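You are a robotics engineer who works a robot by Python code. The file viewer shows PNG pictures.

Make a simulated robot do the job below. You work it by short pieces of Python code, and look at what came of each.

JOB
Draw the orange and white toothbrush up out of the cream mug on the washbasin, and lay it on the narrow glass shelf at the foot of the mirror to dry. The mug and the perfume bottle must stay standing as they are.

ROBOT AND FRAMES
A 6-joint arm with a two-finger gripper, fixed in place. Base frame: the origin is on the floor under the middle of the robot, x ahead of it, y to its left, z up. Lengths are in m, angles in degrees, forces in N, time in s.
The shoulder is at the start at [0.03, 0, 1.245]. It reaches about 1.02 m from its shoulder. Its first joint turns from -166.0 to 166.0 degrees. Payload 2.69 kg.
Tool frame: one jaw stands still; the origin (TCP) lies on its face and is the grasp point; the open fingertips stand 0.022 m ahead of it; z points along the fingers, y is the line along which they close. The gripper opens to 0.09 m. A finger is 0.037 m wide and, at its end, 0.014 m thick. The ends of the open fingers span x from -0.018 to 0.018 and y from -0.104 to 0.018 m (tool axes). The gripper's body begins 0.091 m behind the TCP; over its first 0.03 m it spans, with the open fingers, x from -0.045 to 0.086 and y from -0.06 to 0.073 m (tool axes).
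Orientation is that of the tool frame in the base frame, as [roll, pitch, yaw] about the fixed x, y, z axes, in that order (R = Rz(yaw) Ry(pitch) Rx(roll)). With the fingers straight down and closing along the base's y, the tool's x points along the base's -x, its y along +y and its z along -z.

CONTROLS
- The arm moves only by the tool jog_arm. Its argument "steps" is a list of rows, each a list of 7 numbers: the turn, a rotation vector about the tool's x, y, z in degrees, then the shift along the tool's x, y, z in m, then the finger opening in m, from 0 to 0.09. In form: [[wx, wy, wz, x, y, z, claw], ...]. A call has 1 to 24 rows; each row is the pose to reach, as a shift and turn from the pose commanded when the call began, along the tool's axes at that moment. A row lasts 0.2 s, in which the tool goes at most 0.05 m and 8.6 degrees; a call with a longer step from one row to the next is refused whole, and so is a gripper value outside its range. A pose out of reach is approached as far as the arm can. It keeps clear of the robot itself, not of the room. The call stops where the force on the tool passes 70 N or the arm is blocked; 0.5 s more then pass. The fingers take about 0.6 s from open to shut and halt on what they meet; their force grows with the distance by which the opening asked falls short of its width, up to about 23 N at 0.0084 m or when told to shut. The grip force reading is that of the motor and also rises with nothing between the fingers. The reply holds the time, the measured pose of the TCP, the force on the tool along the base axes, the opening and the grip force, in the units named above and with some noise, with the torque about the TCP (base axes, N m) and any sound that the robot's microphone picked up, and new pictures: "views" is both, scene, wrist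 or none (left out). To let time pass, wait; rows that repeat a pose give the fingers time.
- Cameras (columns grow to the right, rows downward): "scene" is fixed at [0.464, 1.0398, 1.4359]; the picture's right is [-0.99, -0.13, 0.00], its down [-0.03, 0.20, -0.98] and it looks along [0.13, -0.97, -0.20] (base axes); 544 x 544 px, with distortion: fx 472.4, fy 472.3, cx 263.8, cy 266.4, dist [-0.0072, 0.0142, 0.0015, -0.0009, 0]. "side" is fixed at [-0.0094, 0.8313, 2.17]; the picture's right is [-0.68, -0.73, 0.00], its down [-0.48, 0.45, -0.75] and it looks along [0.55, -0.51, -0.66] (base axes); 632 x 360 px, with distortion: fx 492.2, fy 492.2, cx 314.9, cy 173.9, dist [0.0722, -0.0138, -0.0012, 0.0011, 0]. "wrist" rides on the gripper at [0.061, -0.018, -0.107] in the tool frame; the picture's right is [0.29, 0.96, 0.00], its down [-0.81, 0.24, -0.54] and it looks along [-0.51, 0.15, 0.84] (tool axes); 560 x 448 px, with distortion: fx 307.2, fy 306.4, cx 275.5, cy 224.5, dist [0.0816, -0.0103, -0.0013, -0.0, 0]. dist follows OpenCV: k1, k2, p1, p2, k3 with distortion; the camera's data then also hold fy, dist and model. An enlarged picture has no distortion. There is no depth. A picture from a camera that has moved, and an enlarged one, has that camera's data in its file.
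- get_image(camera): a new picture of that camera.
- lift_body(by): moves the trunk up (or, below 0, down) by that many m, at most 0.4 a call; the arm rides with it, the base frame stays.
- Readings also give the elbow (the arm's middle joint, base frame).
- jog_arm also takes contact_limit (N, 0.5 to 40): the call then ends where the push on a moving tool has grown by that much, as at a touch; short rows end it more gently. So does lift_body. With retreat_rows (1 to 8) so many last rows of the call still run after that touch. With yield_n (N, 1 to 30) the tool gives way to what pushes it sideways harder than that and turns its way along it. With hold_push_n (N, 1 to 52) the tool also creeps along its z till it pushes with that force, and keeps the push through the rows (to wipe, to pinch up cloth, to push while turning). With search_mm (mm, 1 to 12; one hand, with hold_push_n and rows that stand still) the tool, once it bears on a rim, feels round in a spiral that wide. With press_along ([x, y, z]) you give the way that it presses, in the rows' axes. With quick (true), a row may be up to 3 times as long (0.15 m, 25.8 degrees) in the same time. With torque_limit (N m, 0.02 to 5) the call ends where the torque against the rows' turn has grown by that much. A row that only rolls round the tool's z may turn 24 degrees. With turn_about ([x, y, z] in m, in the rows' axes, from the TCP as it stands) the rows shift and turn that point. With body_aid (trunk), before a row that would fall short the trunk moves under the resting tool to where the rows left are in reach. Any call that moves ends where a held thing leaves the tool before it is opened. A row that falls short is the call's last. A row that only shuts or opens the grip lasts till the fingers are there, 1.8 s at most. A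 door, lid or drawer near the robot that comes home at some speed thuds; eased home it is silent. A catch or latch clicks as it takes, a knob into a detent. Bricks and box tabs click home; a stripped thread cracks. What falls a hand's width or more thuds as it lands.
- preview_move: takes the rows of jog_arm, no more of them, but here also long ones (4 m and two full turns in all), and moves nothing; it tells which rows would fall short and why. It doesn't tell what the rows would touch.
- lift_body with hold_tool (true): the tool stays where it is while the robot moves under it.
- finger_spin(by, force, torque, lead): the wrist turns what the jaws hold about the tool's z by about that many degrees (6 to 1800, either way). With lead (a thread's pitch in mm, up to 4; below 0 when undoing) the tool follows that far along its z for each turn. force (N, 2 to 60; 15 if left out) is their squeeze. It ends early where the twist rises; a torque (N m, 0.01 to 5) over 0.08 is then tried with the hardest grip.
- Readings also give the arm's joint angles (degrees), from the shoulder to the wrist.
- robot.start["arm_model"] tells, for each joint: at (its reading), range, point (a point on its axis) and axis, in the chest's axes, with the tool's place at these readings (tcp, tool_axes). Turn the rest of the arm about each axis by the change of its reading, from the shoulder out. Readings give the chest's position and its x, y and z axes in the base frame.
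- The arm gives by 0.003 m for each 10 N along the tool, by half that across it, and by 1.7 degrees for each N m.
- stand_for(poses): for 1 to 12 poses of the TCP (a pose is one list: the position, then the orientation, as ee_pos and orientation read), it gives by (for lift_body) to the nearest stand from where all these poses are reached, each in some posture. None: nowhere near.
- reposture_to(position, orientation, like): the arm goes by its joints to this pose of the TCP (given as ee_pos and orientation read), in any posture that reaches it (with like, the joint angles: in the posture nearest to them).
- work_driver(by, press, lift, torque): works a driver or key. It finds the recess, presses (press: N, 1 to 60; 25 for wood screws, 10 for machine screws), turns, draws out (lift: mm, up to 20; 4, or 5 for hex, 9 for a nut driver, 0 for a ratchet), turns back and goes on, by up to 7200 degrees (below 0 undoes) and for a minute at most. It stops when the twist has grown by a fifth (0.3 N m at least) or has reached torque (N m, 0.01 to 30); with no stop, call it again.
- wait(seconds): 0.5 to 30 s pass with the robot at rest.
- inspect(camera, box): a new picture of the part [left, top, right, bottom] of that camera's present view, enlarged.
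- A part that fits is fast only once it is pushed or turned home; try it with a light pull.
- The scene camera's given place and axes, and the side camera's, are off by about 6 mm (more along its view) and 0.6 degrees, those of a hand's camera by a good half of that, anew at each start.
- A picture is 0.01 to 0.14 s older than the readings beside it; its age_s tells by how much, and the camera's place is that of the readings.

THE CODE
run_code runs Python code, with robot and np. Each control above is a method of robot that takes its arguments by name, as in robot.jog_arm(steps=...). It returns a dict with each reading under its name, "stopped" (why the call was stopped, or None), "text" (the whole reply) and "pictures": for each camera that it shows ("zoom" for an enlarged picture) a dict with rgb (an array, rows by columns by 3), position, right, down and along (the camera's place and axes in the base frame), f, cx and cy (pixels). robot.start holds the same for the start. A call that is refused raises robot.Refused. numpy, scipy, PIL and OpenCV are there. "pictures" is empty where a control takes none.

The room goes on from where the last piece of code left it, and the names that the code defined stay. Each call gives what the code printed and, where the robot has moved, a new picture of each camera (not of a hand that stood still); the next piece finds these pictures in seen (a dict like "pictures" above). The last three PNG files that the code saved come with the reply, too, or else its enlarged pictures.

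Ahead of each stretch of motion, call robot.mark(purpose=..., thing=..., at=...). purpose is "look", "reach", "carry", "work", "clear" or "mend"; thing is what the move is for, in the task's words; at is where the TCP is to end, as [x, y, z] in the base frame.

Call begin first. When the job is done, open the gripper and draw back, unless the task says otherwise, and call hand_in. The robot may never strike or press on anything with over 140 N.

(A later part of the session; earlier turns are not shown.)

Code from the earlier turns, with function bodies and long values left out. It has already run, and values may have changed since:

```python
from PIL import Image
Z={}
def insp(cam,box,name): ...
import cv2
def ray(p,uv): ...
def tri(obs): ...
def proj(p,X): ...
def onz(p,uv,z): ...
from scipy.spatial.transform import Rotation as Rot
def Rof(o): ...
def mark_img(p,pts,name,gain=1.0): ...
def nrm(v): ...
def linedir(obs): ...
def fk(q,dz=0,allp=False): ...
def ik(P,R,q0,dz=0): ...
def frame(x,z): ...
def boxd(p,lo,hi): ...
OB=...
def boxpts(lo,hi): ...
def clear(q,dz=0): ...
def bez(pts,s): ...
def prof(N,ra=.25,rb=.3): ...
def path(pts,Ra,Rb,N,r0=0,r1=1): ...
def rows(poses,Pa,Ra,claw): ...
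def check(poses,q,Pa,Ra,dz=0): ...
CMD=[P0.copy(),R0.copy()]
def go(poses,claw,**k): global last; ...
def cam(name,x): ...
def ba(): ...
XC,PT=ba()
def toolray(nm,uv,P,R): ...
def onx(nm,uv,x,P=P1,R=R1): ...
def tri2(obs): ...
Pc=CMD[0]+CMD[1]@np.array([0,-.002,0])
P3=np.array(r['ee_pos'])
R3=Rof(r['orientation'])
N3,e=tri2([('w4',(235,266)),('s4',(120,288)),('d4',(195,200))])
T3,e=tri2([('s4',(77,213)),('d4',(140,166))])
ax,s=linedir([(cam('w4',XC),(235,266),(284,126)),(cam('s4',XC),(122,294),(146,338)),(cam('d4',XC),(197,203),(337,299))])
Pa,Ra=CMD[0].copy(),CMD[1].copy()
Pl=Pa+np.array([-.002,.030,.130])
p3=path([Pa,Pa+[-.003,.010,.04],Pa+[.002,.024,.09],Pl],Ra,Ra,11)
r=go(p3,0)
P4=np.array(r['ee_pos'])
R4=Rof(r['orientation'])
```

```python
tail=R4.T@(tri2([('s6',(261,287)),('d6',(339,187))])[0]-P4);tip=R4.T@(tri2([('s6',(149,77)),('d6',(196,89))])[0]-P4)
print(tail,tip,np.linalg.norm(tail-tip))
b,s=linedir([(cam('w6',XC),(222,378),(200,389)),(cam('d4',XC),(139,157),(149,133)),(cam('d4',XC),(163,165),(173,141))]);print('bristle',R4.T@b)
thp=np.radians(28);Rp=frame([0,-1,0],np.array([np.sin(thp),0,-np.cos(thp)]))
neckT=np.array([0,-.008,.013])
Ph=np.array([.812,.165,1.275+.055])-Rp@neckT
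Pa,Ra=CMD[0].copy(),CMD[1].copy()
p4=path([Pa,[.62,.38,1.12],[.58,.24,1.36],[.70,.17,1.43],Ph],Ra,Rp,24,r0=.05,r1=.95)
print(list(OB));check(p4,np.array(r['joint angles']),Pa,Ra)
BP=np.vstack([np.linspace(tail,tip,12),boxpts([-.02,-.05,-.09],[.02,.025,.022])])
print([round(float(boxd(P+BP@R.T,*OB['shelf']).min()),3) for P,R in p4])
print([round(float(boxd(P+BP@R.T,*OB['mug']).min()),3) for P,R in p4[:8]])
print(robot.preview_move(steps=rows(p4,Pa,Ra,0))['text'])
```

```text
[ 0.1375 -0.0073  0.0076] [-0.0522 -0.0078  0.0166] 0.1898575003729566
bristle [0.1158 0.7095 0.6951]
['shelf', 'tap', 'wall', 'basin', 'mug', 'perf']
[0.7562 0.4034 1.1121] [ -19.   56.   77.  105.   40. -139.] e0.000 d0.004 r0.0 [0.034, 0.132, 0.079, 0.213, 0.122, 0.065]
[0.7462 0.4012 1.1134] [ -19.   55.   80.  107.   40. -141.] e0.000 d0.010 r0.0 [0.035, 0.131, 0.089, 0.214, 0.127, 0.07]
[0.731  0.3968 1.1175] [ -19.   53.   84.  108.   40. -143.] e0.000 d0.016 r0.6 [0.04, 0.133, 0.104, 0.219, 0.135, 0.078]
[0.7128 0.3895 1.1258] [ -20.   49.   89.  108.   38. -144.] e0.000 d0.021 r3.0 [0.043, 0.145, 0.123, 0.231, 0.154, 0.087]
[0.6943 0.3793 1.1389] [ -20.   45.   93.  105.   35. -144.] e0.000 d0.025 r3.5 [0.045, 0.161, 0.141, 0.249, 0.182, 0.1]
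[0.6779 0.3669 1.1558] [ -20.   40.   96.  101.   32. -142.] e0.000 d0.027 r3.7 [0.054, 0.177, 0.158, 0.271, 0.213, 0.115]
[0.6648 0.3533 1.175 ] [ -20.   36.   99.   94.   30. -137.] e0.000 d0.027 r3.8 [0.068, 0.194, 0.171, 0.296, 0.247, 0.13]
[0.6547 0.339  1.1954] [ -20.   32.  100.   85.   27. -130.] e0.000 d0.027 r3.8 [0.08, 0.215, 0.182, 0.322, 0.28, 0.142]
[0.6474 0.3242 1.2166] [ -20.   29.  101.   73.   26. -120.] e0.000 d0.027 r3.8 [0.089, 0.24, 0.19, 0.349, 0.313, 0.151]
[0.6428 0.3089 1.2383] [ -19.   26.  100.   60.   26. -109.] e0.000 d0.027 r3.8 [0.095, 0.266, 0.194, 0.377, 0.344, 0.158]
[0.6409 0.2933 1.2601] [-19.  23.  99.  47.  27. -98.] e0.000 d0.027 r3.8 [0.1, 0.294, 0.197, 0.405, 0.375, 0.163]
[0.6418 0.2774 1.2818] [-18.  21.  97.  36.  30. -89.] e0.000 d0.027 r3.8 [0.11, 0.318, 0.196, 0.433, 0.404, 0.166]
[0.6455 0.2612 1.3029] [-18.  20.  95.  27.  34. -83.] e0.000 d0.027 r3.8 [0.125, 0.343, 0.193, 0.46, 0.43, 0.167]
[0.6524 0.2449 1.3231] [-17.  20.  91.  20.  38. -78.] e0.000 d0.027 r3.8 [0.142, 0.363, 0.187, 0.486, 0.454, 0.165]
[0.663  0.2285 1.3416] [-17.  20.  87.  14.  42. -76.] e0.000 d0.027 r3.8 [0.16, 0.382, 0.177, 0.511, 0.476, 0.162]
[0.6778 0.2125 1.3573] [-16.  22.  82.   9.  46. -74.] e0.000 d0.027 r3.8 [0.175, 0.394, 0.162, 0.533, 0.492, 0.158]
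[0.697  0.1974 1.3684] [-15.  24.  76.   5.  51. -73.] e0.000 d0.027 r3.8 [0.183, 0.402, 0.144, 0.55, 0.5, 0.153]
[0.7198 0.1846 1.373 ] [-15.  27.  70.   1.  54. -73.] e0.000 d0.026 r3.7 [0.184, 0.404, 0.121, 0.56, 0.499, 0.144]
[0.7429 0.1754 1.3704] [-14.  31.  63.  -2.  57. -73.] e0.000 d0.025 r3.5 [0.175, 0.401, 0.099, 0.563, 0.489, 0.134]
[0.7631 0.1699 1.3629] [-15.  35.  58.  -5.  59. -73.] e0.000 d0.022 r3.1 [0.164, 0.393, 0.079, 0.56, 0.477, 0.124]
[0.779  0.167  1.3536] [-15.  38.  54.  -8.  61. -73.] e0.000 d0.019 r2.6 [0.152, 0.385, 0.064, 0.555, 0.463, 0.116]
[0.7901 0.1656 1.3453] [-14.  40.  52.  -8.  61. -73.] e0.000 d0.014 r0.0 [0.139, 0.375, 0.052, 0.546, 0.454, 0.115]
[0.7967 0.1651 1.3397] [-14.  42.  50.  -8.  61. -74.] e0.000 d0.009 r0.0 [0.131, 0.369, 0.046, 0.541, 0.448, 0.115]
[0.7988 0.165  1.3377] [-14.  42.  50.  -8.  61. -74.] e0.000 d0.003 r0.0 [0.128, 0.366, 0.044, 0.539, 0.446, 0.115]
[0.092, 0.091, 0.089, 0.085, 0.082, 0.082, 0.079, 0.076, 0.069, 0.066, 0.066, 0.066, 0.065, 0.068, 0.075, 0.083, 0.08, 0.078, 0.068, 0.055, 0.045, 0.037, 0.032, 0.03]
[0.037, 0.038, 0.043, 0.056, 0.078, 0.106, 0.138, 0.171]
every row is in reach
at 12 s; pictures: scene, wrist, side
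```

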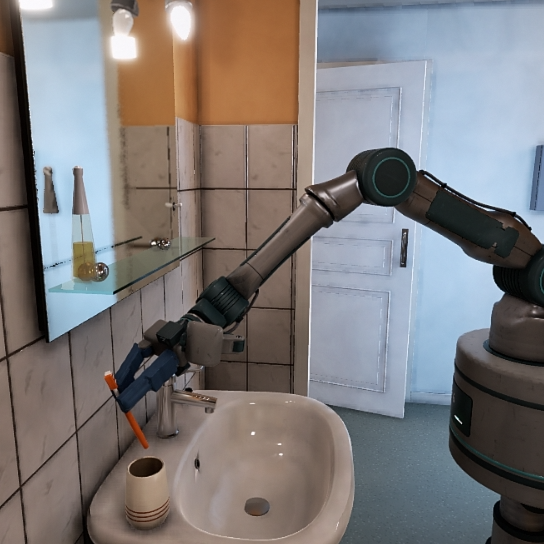

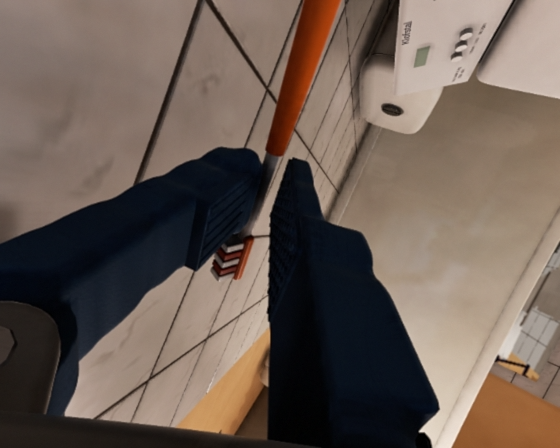

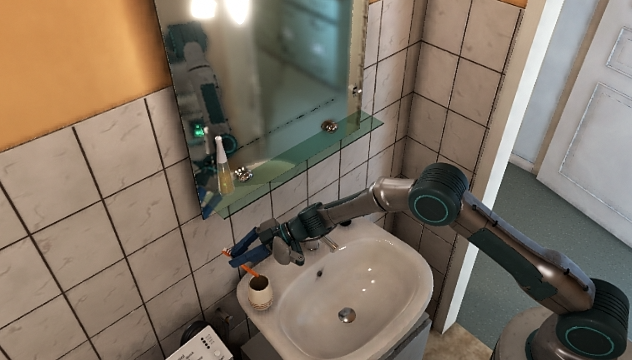

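```python
Rp=Rot.from_euler('xz',[7.5,1.2],degrees=True).as_matrix()@frame([0,-1,0],np.array([np.sin(thp),0,-np.cos(thp)]))
Ph=np.array([.811,.165,1.275+.052])-Rp@neckT
p4=path([Pa,[.62,.38,1.12],[.58,.24,1.35],[.71,.17,1.42],Ph],Ra,Rp,24,r0=.04,r1=1)
q=np.array(r['joint angles']);cl=[]
for P,R in p4:
    q,e=ik(P,R,q);cl.append(list(clear(q).values())+[float(boxd(P+BP@R.T,*OB['shelf']).min())])
print(np.min(cl,axis=0));assert np.min(cl)>.02
robot.mark(purpose='carry',thing='toothbrush',at=(Ph-[0,0,.03]).tolist())
r=go(p4,0)
P5=np.array(r['ee_pos']);R5=Rof(r['orientation'])
insp('scene',[85,195,195,305],'s7');insp('side',[225,100,335,190],'d7')
for k in('s7','d7'): mark_img(cam(k,XC),[P5+R5@tail,P5+R5@tip],k,1.5)
```

```text
[0.034  0.131  0.042  0.213  0.122  0.065  0.0242]
time_s: 16.8
ee_pos: [0.7982, 0.1661, 1.3344]
orientation: [-152.1, 7.4, -88.9]
contact_force: [0.4, -0.2, -0.1]
ft_torque: [0.0, -0.01, -0.01]
finger_gap: 0.0
grasp_force: 17.8
joint angles: [-11.8, 39.6, 0.0, 54.1, 1.7, 57.3, -78.1]
elbow: [0.3141, 0.059, 1.5313]
joints allow a turn about the tool's z of: [250.0, -90.0]
trunk travel left (down, up): [-0.313, 0.227]
chest position: [0.0046, 0.0011, 1.2434]
chest axes: [[1.0, 0.0, -0.0039], [0.0, 1.0, -0.0008], [0.0039, 0.0008, 1.0]]
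stopped in row 24: the held thing left the tool; the commanded pose is now the measured one
err [ 0.0003  0.0024 -0.0003] [-0.102   0.0971 -0.087 ]
s7 (544, 544, 3) {'position': array([0.464 , 1.0398, 1.4359]), 'right': array([-0.991 , -0.1342,  0.    ]), 'down': array([-0.0266,  0.1962, -0.9802]), 'along': array([ 0.1315, -0.9713, -0.198 ]), 'f': 2333.2, 'cx': 883.4, 'cy': 353.3, 'age_s': 0.05}
d7 (357, 632, 3) {'position': array([-0.0094,  0.8313,  2.17  ]), 'right': array([-0.6843, -0.7292,  0.    ]), 'down': array([-0.481 ,  0.4514, -0.7516]), 'along': array([ 0.5481, -0.5143, -0.6596]), 'f': 1958.8, 'cx': 454.4, 'cy': 293.2, 'age_s': 0.03}
at 17 s; pictures: scene, wrist, side, s7.png, d7.png
```

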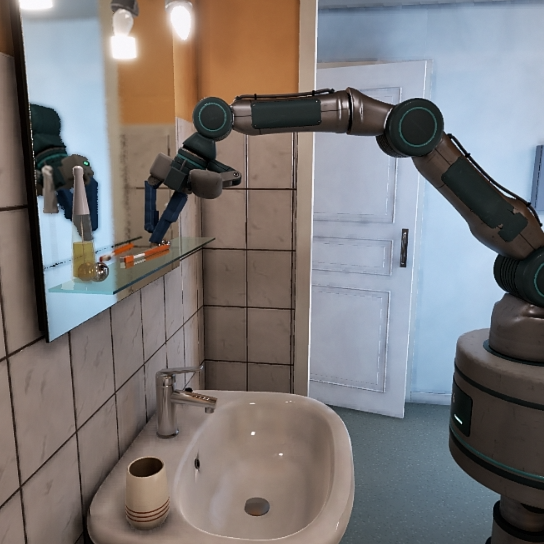

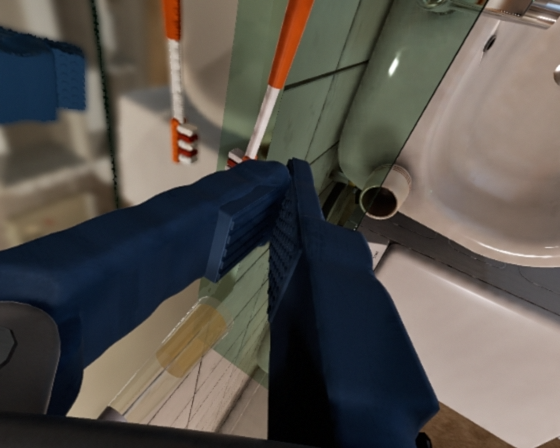

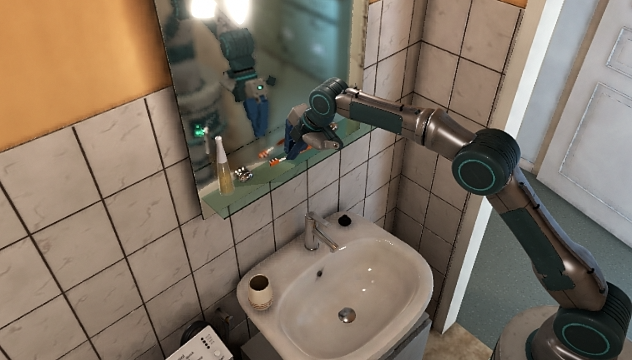

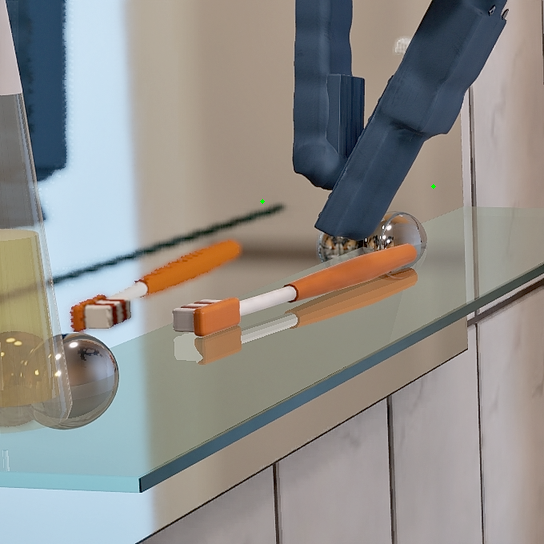

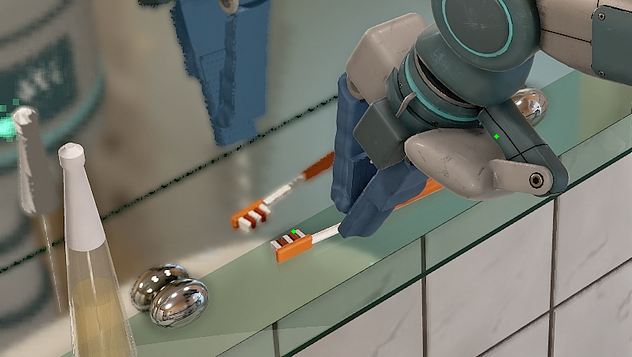

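```python
print('tip',tri2([('s7',(200,321)),('d7',(278,256))]))
print('neck',tri2([('s7',(239,308)),('d7',(312,239))]))
for nm,uv in dict(tail=(413,254),junc=(294,292),tip=(200,321)).items(): print(nm,onz(cam('s7',XC),uv,1.281))
insp('wrist',[180,0,400,190],'w8');insp('scene',[85,195,195,305],'s8')
print('junc',tri2([('s7',(294,292))]+[('w8',proj('w8',onz(seen['wrist'],(275,88),1.281)))]))
print('change in brush region',np.abs(cv2.GaussianBlur(Z['s8']['rgb'],(5,5),0).astype(int)-cv2.GaussianBlur(Z['s7']['rgb'],(5,5),0))[240:345,165:425].max())
```

```text
tip (array([0.8436, 0.2098, 1.2826]), array([0.0004, 0.0004]))
neck (array([0.8407, 0.1808, 1.283 ]), array([0.0008, 0.0008]))
tail [0.8236 0.024  1.281 ]
junc [0.8369 0.1325 1.281 ]
tip [0.8467 0.2023 1.281 ]
w8 (445, 560, 3) {'position': array([0.7645, 0.0926, 1.4296]), 'right': array([-0.842 , -0.2446, -0.4807]), 'down': array([-0.4803,  0.7458,  0.4618]), 'along': array([ 0.2456,  0.6197, -0.7454]), 'f': 751.1, 'cx': 245.5, 'cy': 528.6, 'age_s': 0.045}
s8 (544, 544, 3) {'position': array([0.464 , 1.0398, 1.4359]), 'right': array([-0.991 , -0.1342,  0.    ]), 'down': array([-0.0266,  0.1962, -0.9802]), 'along': array([ 0.1315, -0.9713, -0.198 ]), 'f': 2333.2, 'cx': 883.4, 'cy': 353.3, 'age_s': 0.05}
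junc (array([0.8352, 0.1398, 1.2828]), array([0.0013, 0.0013]))
change in brush region 2
at 17 s; pictures: w8.png, s8.png
```

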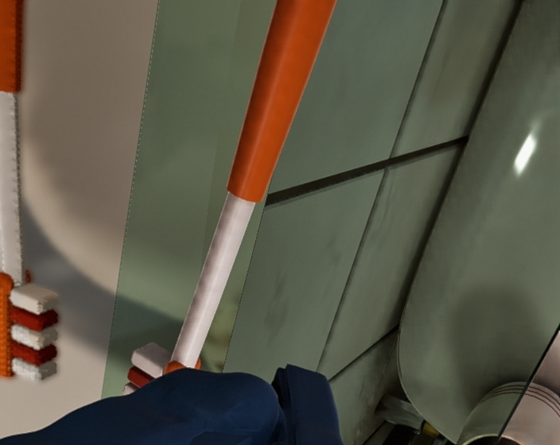

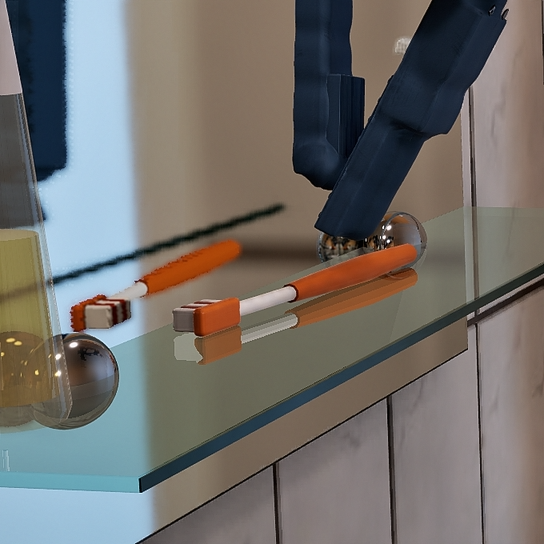

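```python
Pa,Ra=CMD[0].copy(),CMD[1].copy()
Pe=Pa+np.array([-.17,0,.11])
p5=path([Pa,Pa+[-.05,0,.06],Pe],Ra,Ra,9)
claw=[float(np.clip((Pa[0]-P[0]-.02)*.75,0,.09)) for P,R in p5]
robot.mark(purpose='clear',thing='toothbrush',at=Pe.tolist())
r=go(p5,claw)
insp('scene',[30,140,230,340],'s9');insp('side',[185,90,400,225],'d9');insp('scene',[95,425,205,535],'s10')
Image.fromarray(np.hstack([Z['s_shelf']['rgb'],Z['s9']['rgb']])).save('s9.png')
Image.fromarray(np.hstack([Z['s_mug']['rgb'],Z['s10']['rgb']])).save('s10.png')
```

```text
time_s: 19.2
ee_pos: [0.6271, 0.1661, 1.4441]
orientation: [-152.3, 7.4, -88.9]
contact_force: [0.1, -0.4, 0.1]
ft_torque: [0.0, -0.03, -0.02]
finger_gap: 0.0894
grasp_force: 0.0
joint angles: [-15.8, 12.4, 0.0, 80.1, -0.6, 58.7, -73.3]
elbow: [0.1508, 0.0338, 1.6307]
joints allow a turn about the tool's z of: [240.0, -100.0]
trunk travel left (down, up): [-0.313, 0.227]
chest position: [0.0039, 0.0011, 1.2432]
chest axes: [[1.0, 0.0, -0.0026], [0.0, 1.0, -0.0006], [0.0026, 0.0006, 1.0]]
err [-0.0011  0.     -0.0003] [-0.0038  0.1983  0.0258]
s9 (544, 544, 3) {'position': array([0.464 , 1.0398, 1.4359]), 'right': array([-0.991 , -0.1342,  0.    ]), 'down': array([-0.0266,  0.1962, -0.9802]), 'along': array([ 0.1315, -0.9713, -0.198 ]), 'f': 1283.2, 'cx': 635.4, 'cy': 344.1, 'age_s': 0.053}
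d9 (357, 632, 3) {'position': array([-0.0094,  0.8313,  2.17  ]), 'right': array([-0.6843, -0.7292,  0.    ]), 'down': array([-0.481 ,  0.4514, -0.7516]), 'along': array([ 0.5481, -0.5143, -0.6596]), 'f': 1305.9, 'cx': 374.9, 'cy': 221.9, 'age_s': 0.033}
s10 (544, 544, 3) {'position': array([0.464 , 1.0398, 1.4359]), 'right': array([-0.991 , -0.1342,  0.    ]), 'down': array([-0.0266,  0.1962, -0.9802]), 'along': array([ 0.1315, -0.9713, -0.198 ]), 'f': 2336.8, 'cx': 833.8, 'cy': -782.9, 'age_s': 0.053}
at 19 s; pictures: scene, wrist, side, d9.png, s9.png, s10.png
```

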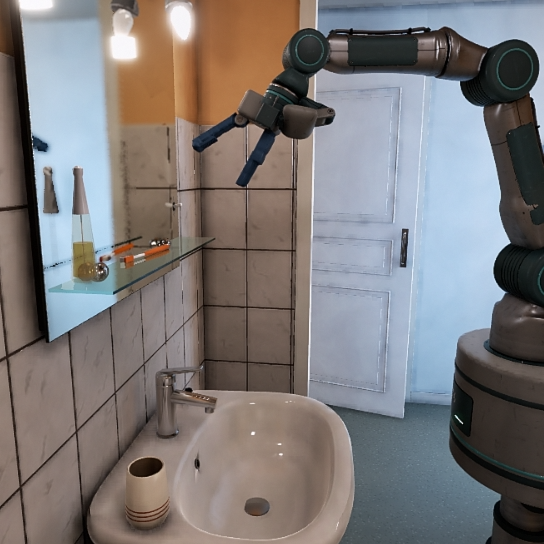

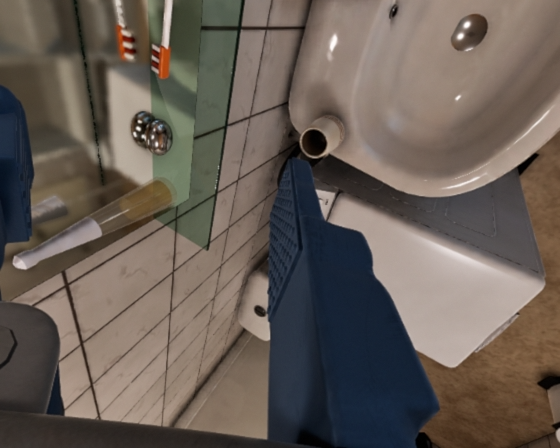

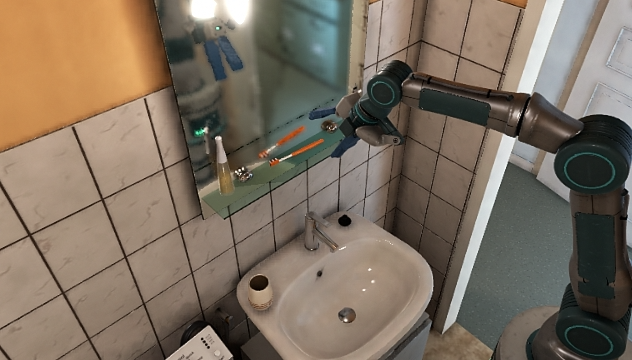

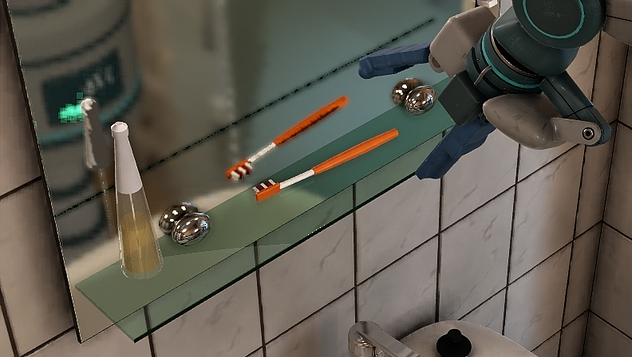

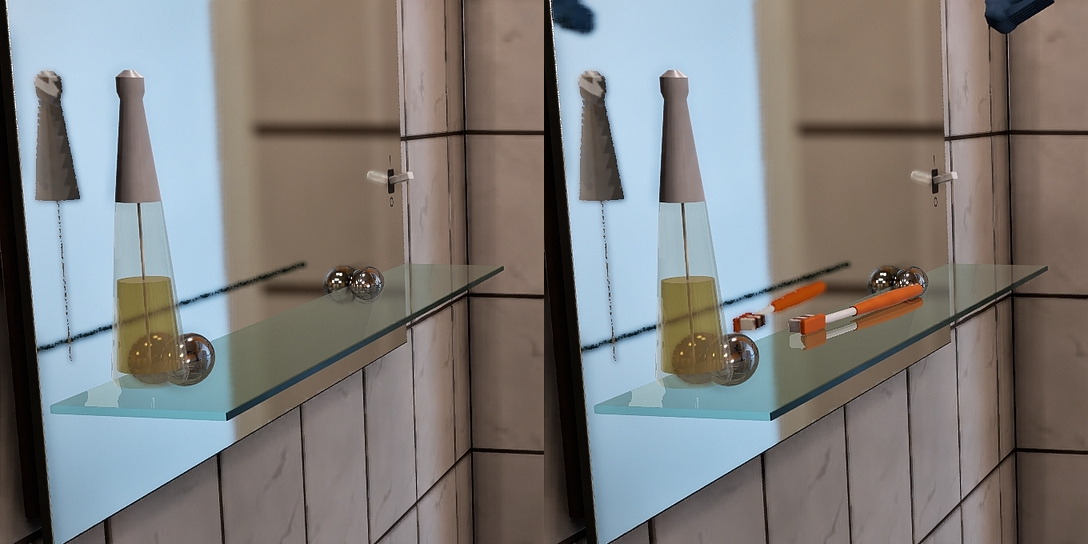

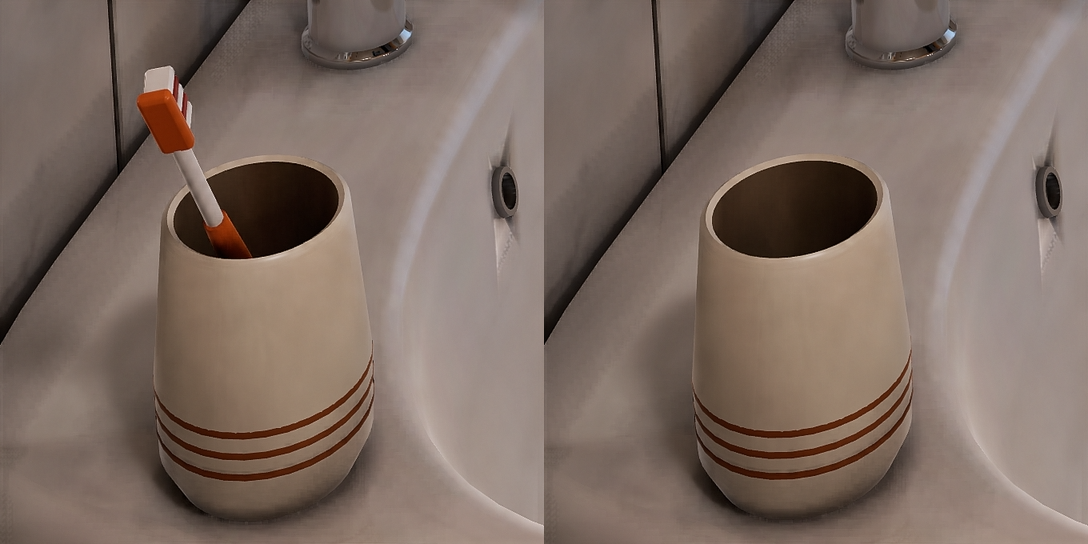

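Request:
hand_in()

```text
Handed in.
```

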